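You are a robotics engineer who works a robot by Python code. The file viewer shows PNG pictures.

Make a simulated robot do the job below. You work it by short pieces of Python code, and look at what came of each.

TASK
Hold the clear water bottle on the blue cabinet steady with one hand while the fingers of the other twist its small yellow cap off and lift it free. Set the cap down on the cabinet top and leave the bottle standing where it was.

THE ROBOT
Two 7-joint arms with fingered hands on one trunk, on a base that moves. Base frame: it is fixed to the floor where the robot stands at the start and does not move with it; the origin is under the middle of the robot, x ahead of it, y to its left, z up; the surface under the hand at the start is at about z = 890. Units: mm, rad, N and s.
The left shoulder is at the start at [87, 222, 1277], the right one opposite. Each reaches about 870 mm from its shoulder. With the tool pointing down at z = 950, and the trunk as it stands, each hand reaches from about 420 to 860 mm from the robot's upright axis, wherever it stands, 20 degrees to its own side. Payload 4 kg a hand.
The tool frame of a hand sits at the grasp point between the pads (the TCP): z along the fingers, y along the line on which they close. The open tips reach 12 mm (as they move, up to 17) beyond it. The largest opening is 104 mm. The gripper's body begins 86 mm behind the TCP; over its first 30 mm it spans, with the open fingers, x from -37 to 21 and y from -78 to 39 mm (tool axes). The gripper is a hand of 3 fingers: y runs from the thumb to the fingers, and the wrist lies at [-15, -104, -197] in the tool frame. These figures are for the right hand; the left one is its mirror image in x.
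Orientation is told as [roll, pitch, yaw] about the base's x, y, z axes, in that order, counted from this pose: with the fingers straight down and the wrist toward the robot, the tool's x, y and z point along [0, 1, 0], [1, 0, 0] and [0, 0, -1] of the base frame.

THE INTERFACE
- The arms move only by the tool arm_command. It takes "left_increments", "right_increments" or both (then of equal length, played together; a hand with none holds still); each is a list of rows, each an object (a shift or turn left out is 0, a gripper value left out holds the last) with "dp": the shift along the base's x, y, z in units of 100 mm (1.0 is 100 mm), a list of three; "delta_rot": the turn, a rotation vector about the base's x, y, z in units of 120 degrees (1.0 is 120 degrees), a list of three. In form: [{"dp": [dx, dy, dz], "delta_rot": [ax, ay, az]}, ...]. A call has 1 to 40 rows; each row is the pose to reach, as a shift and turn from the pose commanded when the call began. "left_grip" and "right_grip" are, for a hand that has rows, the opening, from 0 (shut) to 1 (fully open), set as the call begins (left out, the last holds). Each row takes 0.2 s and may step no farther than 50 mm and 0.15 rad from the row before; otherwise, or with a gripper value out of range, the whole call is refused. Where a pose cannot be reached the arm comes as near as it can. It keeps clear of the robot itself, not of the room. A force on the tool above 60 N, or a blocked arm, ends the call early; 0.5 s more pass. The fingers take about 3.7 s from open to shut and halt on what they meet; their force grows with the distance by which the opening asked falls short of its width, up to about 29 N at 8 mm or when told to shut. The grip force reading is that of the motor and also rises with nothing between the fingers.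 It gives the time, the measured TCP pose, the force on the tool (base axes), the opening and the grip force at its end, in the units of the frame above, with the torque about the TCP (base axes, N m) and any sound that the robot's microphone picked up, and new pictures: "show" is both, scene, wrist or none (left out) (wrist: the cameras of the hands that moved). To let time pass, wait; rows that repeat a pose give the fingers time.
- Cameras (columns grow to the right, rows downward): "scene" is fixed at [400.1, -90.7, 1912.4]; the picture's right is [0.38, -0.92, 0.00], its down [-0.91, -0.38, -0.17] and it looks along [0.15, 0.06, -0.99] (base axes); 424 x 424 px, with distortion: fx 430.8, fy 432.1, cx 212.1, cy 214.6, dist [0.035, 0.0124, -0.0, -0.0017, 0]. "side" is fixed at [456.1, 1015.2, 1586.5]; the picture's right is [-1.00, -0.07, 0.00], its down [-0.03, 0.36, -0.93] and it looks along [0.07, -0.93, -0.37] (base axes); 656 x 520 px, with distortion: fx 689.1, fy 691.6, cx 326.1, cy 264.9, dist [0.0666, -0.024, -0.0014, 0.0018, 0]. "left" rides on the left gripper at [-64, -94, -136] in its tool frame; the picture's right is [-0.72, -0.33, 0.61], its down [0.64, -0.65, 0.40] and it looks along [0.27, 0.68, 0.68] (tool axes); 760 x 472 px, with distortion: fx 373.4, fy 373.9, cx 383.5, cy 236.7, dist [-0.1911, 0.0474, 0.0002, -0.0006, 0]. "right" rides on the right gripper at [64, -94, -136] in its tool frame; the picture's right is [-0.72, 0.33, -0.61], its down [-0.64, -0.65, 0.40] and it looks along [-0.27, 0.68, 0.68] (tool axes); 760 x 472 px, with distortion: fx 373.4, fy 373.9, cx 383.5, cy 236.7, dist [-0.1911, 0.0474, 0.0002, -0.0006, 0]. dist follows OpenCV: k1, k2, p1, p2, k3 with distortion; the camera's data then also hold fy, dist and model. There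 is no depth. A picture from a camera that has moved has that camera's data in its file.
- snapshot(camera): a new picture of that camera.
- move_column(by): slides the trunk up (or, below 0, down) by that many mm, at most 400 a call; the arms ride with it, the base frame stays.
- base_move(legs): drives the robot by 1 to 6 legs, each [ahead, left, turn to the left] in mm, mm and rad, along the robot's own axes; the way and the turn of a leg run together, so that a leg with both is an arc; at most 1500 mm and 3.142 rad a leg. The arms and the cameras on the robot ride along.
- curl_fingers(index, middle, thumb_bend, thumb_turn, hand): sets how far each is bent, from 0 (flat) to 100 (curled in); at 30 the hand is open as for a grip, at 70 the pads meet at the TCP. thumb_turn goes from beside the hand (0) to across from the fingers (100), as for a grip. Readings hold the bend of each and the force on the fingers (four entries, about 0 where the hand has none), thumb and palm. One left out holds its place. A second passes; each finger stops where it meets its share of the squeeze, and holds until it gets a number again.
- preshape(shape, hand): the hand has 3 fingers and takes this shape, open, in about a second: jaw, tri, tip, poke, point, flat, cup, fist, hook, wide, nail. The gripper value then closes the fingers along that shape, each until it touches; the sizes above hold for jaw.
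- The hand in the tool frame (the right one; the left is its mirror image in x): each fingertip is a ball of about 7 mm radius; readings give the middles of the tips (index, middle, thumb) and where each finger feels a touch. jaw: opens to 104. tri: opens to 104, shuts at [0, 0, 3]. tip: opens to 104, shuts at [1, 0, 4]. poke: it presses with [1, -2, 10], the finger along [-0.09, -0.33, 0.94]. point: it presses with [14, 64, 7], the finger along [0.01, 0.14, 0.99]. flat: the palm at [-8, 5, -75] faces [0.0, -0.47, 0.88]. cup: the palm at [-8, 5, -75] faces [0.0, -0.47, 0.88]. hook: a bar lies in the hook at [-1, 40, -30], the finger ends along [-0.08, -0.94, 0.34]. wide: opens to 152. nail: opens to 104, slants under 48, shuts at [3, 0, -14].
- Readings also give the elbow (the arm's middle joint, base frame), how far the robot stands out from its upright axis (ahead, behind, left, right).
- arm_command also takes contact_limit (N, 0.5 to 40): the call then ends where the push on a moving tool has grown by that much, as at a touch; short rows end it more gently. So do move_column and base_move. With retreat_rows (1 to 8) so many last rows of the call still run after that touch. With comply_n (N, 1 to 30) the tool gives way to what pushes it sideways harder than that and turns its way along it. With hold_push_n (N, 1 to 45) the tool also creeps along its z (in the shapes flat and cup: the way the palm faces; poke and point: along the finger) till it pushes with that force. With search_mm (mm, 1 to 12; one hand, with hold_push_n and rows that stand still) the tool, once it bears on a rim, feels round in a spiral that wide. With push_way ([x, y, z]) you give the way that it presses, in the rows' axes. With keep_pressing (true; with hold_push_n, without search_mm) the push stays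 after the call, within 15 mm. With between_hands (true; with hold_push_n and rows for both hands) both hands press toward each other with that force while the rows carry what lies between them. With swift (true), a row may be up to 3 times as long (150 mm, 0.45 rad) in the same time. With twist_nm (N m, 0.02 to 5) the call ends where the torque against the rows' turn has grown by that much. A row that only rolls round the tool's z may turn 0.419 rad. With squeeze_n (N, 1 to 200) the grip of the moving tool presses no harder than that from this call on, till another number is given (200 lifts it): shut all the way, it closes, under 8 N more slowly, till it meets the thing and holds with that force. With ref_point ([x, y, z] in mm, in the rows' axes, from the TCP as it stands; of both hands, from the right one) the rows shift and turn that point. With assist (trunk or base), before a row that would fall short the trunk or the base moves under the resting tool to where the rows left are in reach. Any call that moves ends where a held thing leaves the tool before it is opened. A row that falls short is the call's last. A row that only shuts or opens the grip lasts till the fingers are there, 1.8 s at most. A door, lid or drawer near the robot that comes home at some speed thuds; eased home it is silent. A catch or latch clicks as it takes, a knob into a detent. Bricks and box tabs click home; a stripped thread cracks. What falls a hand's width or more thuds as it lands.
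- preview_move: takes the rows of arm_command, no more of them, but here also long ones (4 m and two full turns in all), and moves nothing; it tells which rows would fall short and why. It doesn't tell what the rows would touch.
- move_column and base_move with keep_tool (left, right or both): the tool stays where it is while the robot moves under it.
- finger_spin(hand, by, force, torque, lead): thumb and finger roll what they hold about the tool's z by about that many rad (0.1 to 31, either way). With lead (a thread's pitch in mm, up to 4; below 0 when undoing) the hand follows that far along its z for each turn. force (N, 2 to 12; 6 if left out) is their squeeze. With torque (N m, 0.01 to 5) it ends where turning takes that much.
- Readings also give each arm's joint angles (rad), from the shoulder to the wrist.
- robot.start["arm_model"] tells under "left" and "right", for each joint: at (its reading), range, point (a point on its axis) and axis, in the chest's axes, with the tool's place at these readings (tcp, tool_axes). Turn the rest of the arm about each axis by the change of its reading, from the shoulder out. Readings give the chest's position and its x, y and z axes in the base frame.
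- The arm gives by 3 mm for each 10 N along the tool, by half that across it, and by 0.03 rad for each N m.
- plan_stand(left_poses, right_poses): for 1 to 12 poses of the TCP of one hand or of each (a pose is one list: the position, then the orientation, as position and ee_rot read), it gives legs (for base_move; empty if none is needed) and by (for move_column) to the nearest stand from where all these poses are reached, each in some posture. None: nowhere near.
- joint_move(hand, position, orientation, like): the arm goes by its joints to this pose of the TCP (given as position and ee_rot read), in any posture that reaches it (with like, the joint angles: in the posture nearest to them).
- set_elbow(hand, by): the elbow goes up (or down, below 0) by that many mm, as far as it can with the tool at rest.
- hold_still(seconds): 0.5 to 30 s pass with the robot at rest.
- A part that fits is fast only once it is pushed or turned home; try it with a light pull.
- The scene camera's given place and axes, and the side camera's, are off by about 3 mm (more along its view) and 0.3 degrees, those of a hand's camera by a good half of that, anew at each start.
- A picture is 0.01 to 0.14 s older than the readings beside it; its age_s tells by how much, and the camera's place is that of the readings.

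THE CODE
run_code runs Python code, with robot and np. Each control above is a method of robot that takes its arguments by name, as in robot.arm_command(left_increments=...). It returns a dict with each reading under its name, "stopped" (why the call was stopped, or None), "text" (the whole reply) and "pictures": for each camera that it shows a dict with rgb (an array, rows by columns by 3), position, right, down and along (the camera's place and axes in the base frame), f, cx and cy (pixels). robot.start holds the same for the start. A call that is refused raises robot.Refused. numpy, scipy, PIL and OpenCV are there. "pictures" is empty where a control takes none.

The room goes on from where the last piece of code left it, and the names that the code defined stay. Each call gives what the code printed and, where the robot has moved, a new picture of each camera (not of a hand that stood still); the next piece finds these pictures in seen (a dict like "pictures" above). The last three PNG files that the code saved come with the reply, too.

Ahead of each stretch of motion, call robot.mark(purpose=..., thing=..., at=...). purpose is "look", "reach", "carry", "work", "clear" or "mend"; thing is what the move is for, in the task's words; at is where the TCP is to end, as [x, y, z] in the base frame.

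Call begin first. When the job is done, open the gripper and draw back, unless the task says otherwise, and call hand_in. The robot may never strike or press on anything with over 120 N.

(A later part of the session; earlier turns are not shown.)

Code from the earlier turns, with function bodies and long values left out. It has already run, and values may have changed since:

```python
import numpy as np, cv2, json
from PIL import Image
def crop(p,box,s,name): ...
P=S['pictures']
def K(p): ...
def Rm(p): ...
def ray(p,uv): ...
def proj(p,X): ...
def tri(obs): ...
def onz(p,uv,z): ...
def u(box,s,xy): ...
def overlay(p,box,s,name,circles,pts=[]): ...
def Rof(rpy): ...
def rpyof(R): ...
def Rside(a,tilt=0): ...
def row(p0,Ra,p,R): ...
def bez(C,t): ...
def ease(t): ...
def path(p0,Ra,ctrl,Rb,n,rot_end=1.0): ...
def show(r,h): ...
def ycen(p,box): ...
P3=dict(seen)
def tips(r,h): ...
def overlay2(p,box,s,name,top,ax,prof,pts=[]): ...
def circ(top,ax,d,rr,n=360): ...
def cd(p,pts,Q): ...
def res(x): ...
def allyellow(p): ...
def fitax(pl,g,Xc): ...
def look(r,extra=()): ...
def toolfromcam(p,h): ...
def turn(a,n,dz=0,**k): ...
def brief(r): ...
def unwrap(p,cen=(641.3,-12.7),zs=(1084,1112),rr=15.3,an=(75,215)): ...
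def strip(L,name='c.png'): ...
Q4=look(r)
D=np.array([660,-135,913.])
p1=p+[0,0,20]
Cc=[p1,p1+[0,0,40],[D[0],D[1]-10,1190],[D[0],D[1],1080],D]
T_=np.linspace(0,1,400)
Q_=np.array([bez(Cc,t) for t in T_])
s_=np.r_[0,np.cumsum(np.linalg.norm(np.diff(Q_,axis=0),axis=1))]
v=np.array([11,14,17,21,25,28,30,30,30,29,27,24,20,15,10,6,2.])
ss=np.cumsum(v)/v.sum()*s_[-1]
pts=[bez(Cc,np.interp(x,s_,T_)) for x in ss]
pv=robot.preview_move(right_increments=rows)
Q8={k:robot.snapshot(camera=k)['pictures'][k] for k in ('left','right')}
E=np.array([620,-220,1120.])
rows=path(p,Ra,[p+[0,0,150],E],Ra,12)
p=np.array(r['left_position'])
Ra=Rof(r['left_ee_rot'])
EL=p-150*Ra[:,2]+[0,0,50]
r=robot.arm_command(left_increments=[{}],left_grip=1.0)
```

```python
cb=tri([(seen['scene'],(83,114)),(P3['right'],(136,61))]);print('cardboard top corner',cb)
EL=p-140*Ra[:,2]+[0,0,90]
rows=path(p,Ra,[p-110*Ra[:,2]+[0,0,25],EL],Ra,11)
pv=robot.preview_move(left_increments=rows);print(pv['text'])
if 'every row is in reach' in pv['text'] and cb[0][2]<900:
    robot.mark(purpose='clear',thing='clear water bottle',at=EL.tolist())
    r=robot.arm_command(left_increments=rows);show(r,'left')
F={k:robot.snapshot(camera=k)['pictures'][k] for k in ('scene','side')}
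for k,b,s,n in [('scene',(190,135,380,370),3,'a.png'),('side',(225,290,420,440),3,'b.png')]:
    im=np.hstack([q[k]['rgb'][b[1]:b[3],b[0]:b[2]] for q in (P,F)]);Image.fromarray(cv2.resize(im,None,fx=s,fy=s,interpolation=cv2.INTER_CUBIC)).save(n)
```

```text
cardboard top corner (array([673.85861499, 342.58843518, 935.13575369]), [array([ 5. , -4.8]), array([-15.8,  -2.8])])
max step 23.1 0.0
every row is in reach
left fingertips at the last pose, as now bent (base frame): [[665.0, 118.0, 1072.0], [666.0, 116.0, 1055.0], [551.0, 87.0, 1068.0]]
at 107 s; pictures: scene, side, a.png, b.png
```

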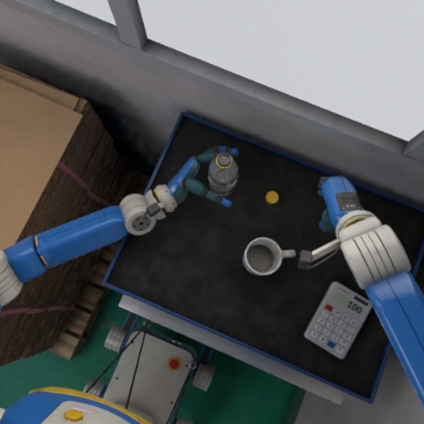

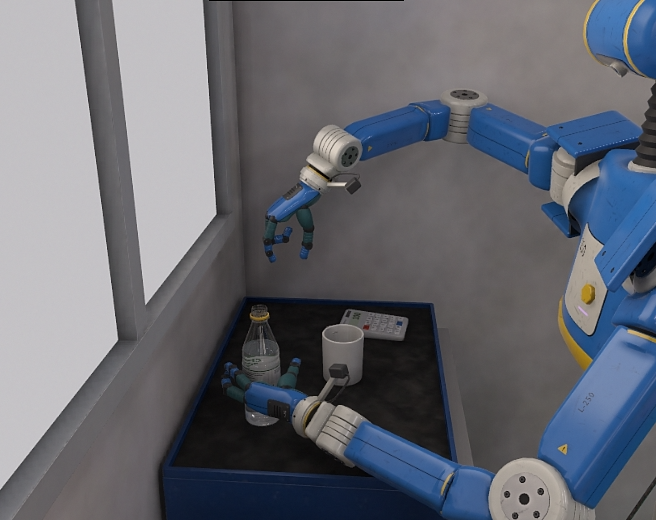

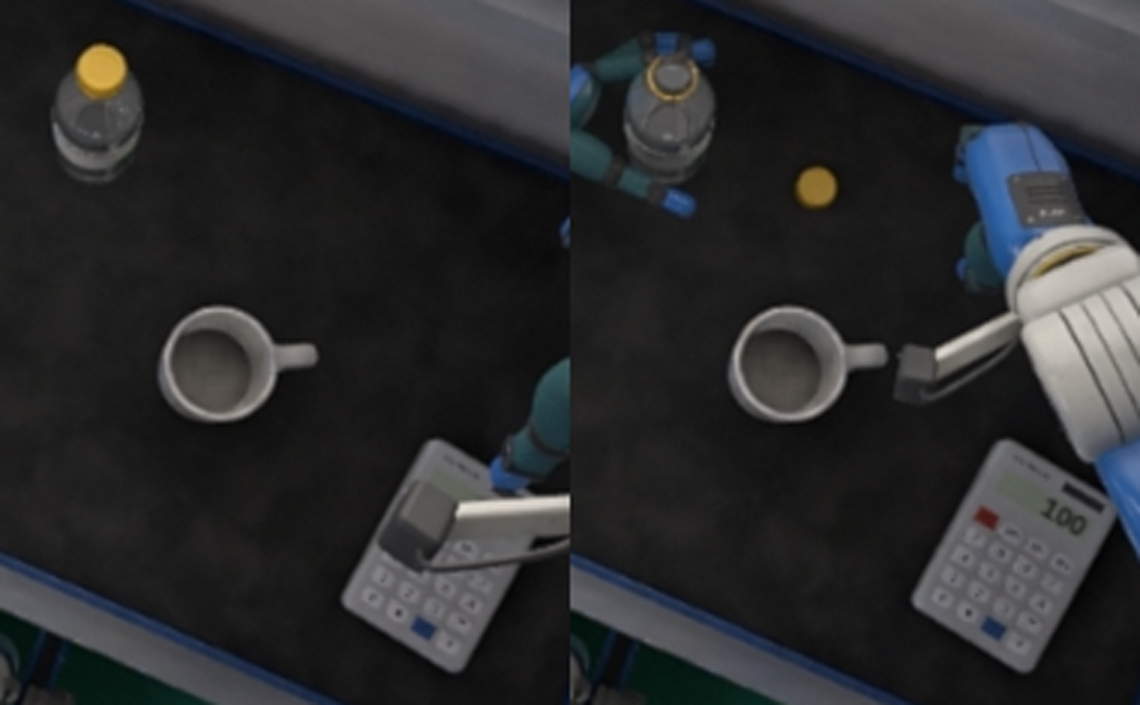

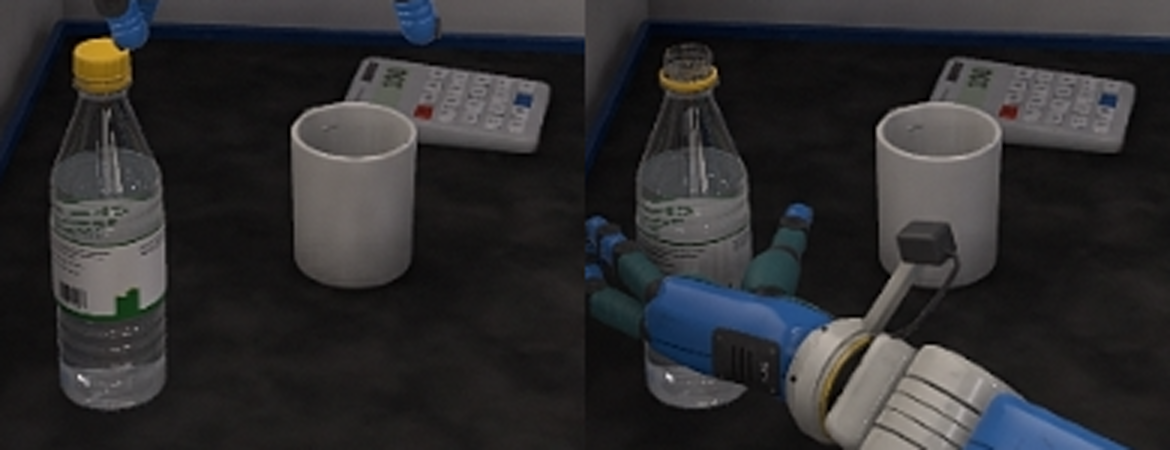

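```python
def cropg(p,box,s,name):
    im=np.array(Image.fromarray(p['rgb']).crop(box).resize(((box[2]-box[0])*s,(box[3]-box[1])*s),Image.BICUBIC));Image.fromarray((255*(im/255.)**0.7).astype(np.uint8)).save(name)
cropg(F['scene'],(0,50,160,370),4,'a.png');cropg(Q4['right'],(0,0,260,220),4,'b.png');cropg(P3['right'],(0,0,260,220),4,'c.png')
```

```text
at 107 s; pictures: a.png, b.png, c.png
```

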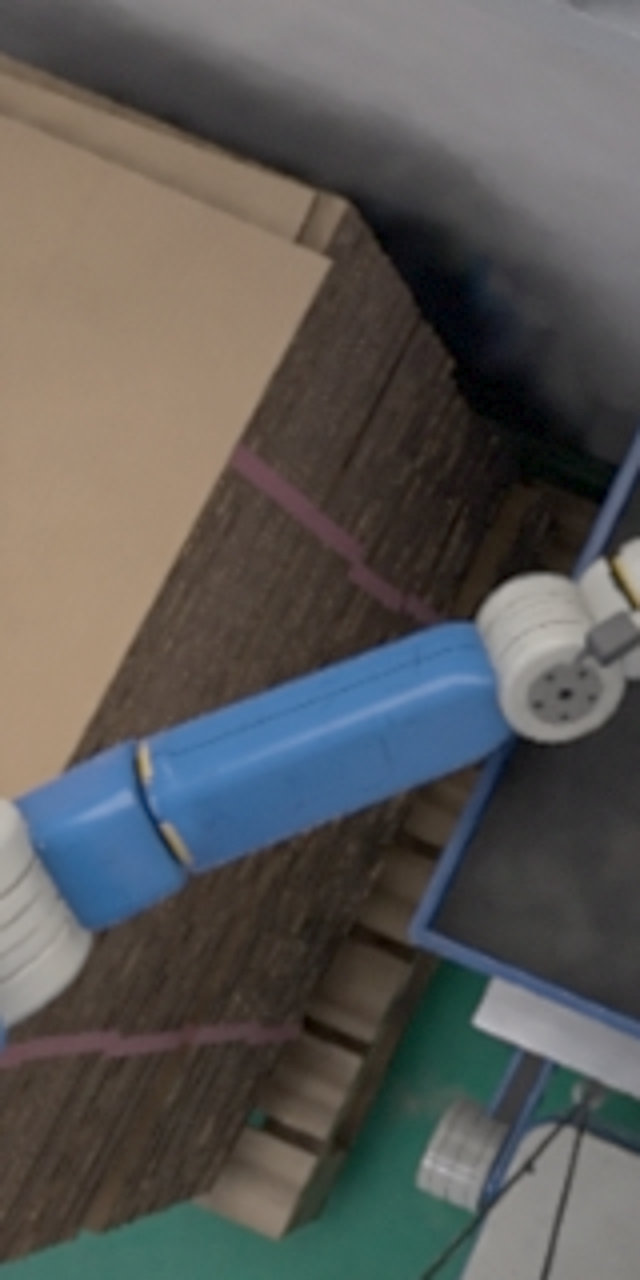

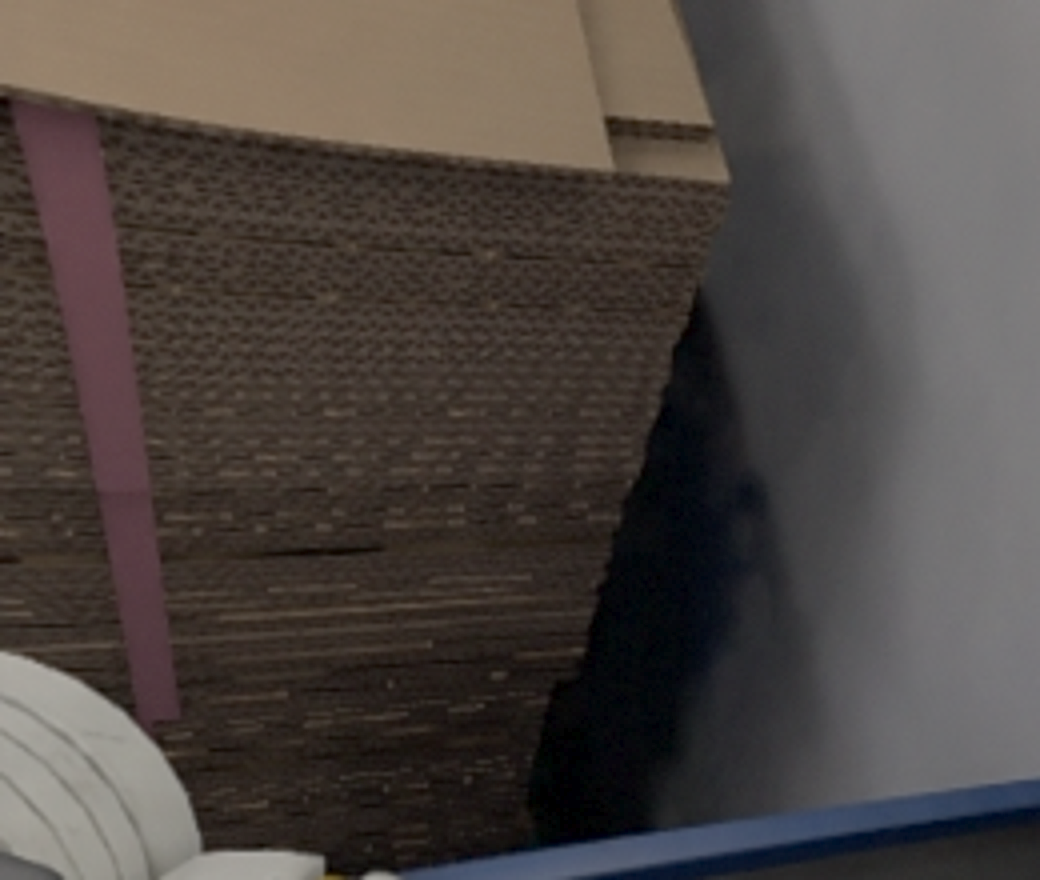

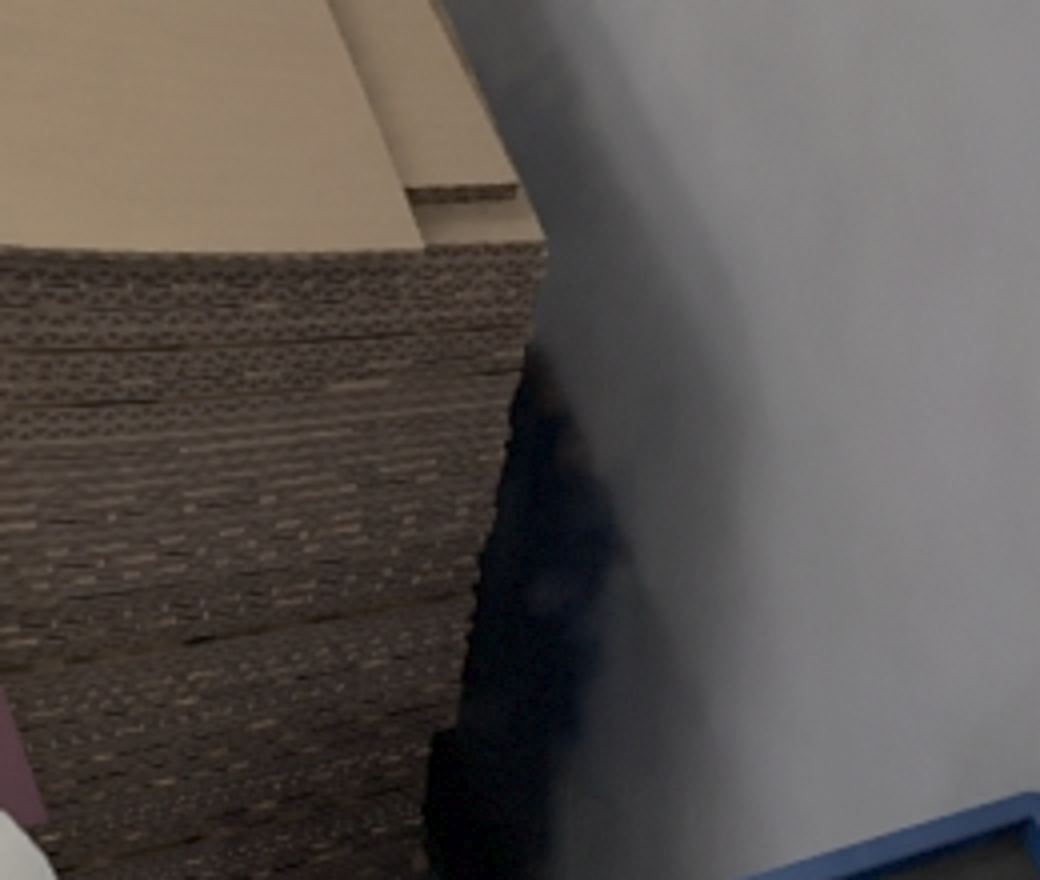

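```python
X1=tri([(F['scene'],u((0,50),4,(333,260))),(Q4['right'],u((0,0),4,(613,169))),(P3['right'],u((0,0),4,(425,249)))]);print(X1)
print(tri([(F['scene'],u((0,50),4,(235,452))),(Q4['right'],u((0,0),4,(54,96)))]))
print(onz(F['scene'],u((0,50),4,(65,768)),X1[0][2]),onz(F['scene'],(0,270),X1[0][2]))
```

```text
(array([662.92746678, 356.16058408, 916.64668991]), [array([ 0.3, -0.4]), array([ 0.3, -0. ]), array([-1.5,  0.1])])
(array([535.11860646, 361.91893253, 911.32937807]), [array([ 0.4, -1.5]), array([-5.7, -0.1])])
[324.5794683  365.79302606 916.64668991] [253.58238595 369.13462324 916.64668991]
at 107 s; pictures: none, as the robot has not moved
```

```python
EL=p-130*Ra[:,2]+[0,0,170]
rows=path(p,Ra,[p-70*Ra[:,2]+[0,0,70],EL],Ra,12)
pv=robot.preview_move(left_increments=rows);print(pv['text'])
if 'every row is in reach' in pv['text']:
    robot.mark(purpose='clear',thing='clear water bottle',at=EL.tolist())
    r=robot.arm_command(left_increments=rows);show(r,'left')
F={k:robot.snapshot(camera=k)['pictures'][k] for k in ('scene','side')}
for k,b,s,n in [('scene',(190,135,380,370),3,'a.png'),('side',(225,290,420,440),3,'b.png')]:
    im=np.hstack([q[k]['rgb'][b[1]:b[3],b[0]:b[2]] for q in (P,F)]);Image.fromarray(cv2.resize(im,None,fx=s,fy=s,interpolation=cv2.INTER_CUBIC)).save(n)
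```

```text
max step 26.1 0.0
every row is in reach
left fingertips at the last pose, as now bent (base frame): [[668.0, 108.0, 1153.0], [669.0, 107.0, 1136.0], [553.0, 78.0, 1148.0]]
t 109.7 stopped None
   left_position [610.4, 96.1, 1146.8]
   left_ee_rot [-1.607, 0.011, 0.267]
   left_ft_force [0.4, -0.9, -0.4]
   left_moment [-0.01, 0.0, 0.0]
   left_width 103.2
   left_finger_force 0.1
   left_shape jaw
   left_bend [31.0, 30.0, 30.0, 97.0]
   left_finger forces [0.0, 0.1, 0.0, 0.1, 0.1, 0.0]
   left_fingertips [[-5.8, 57.7, 2.5], [10.7, 59.1, 3.8], [0.1, -59.6, 2.6]]
   left_joint angles [0.241, 0.452, -0.133, 1.96, 1.072, -0.545, 1.152]
   left_elbow [178.3, 354.3, 996.2]
   left joints allow a turn about the tool's z of [0.175, -2.443]
at 110 s; pictures: scene, left, side, a.png, b.png
```

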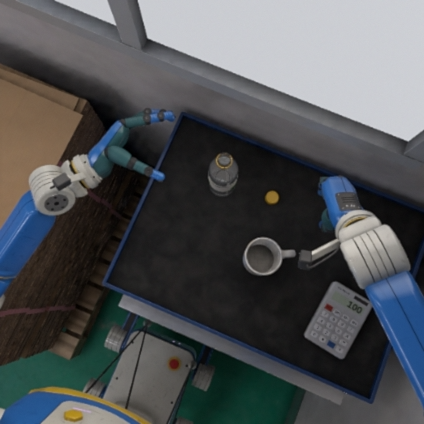

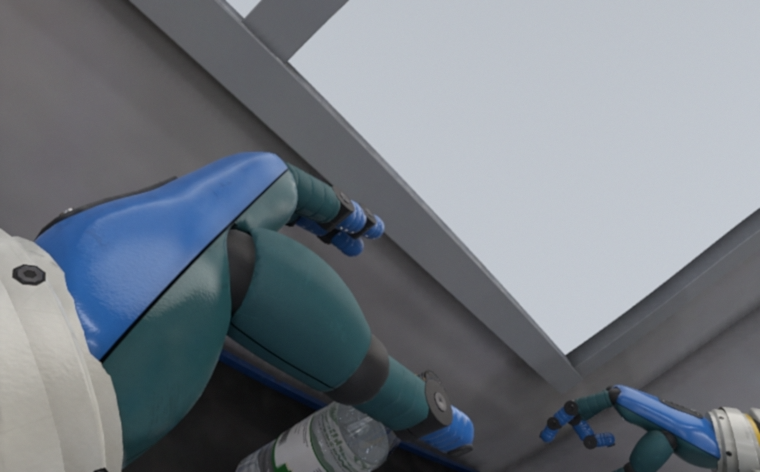

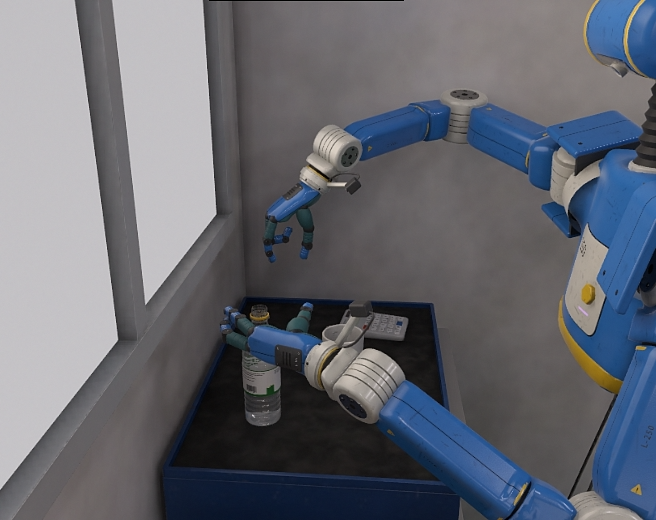

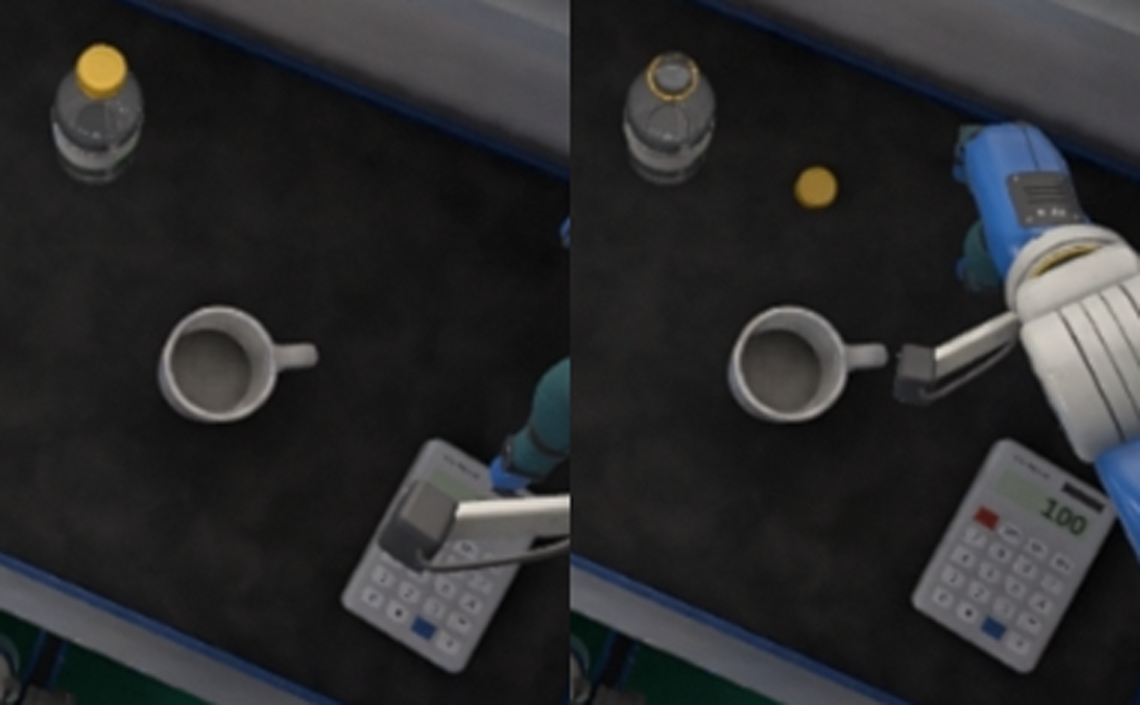

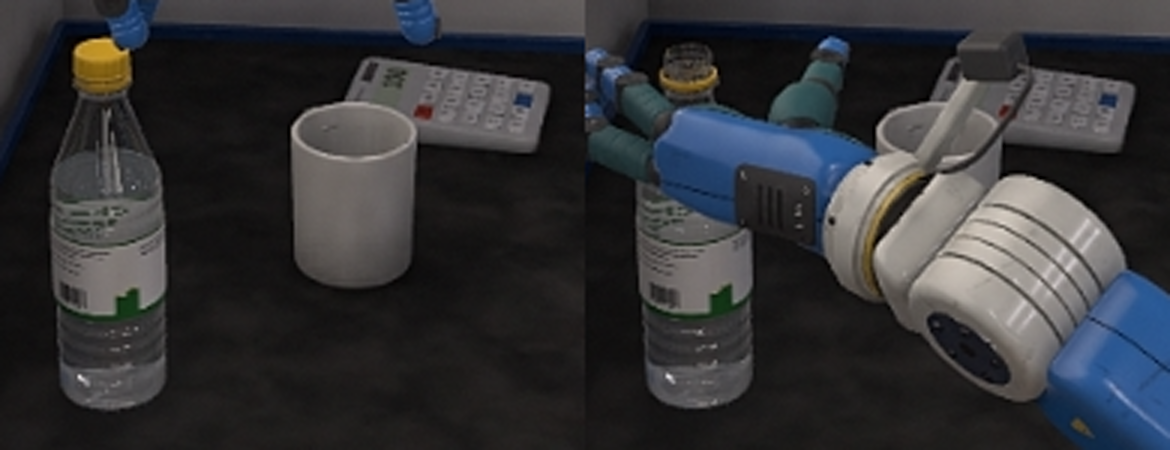

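Request:
hand_in()

```text
Handed in.
```

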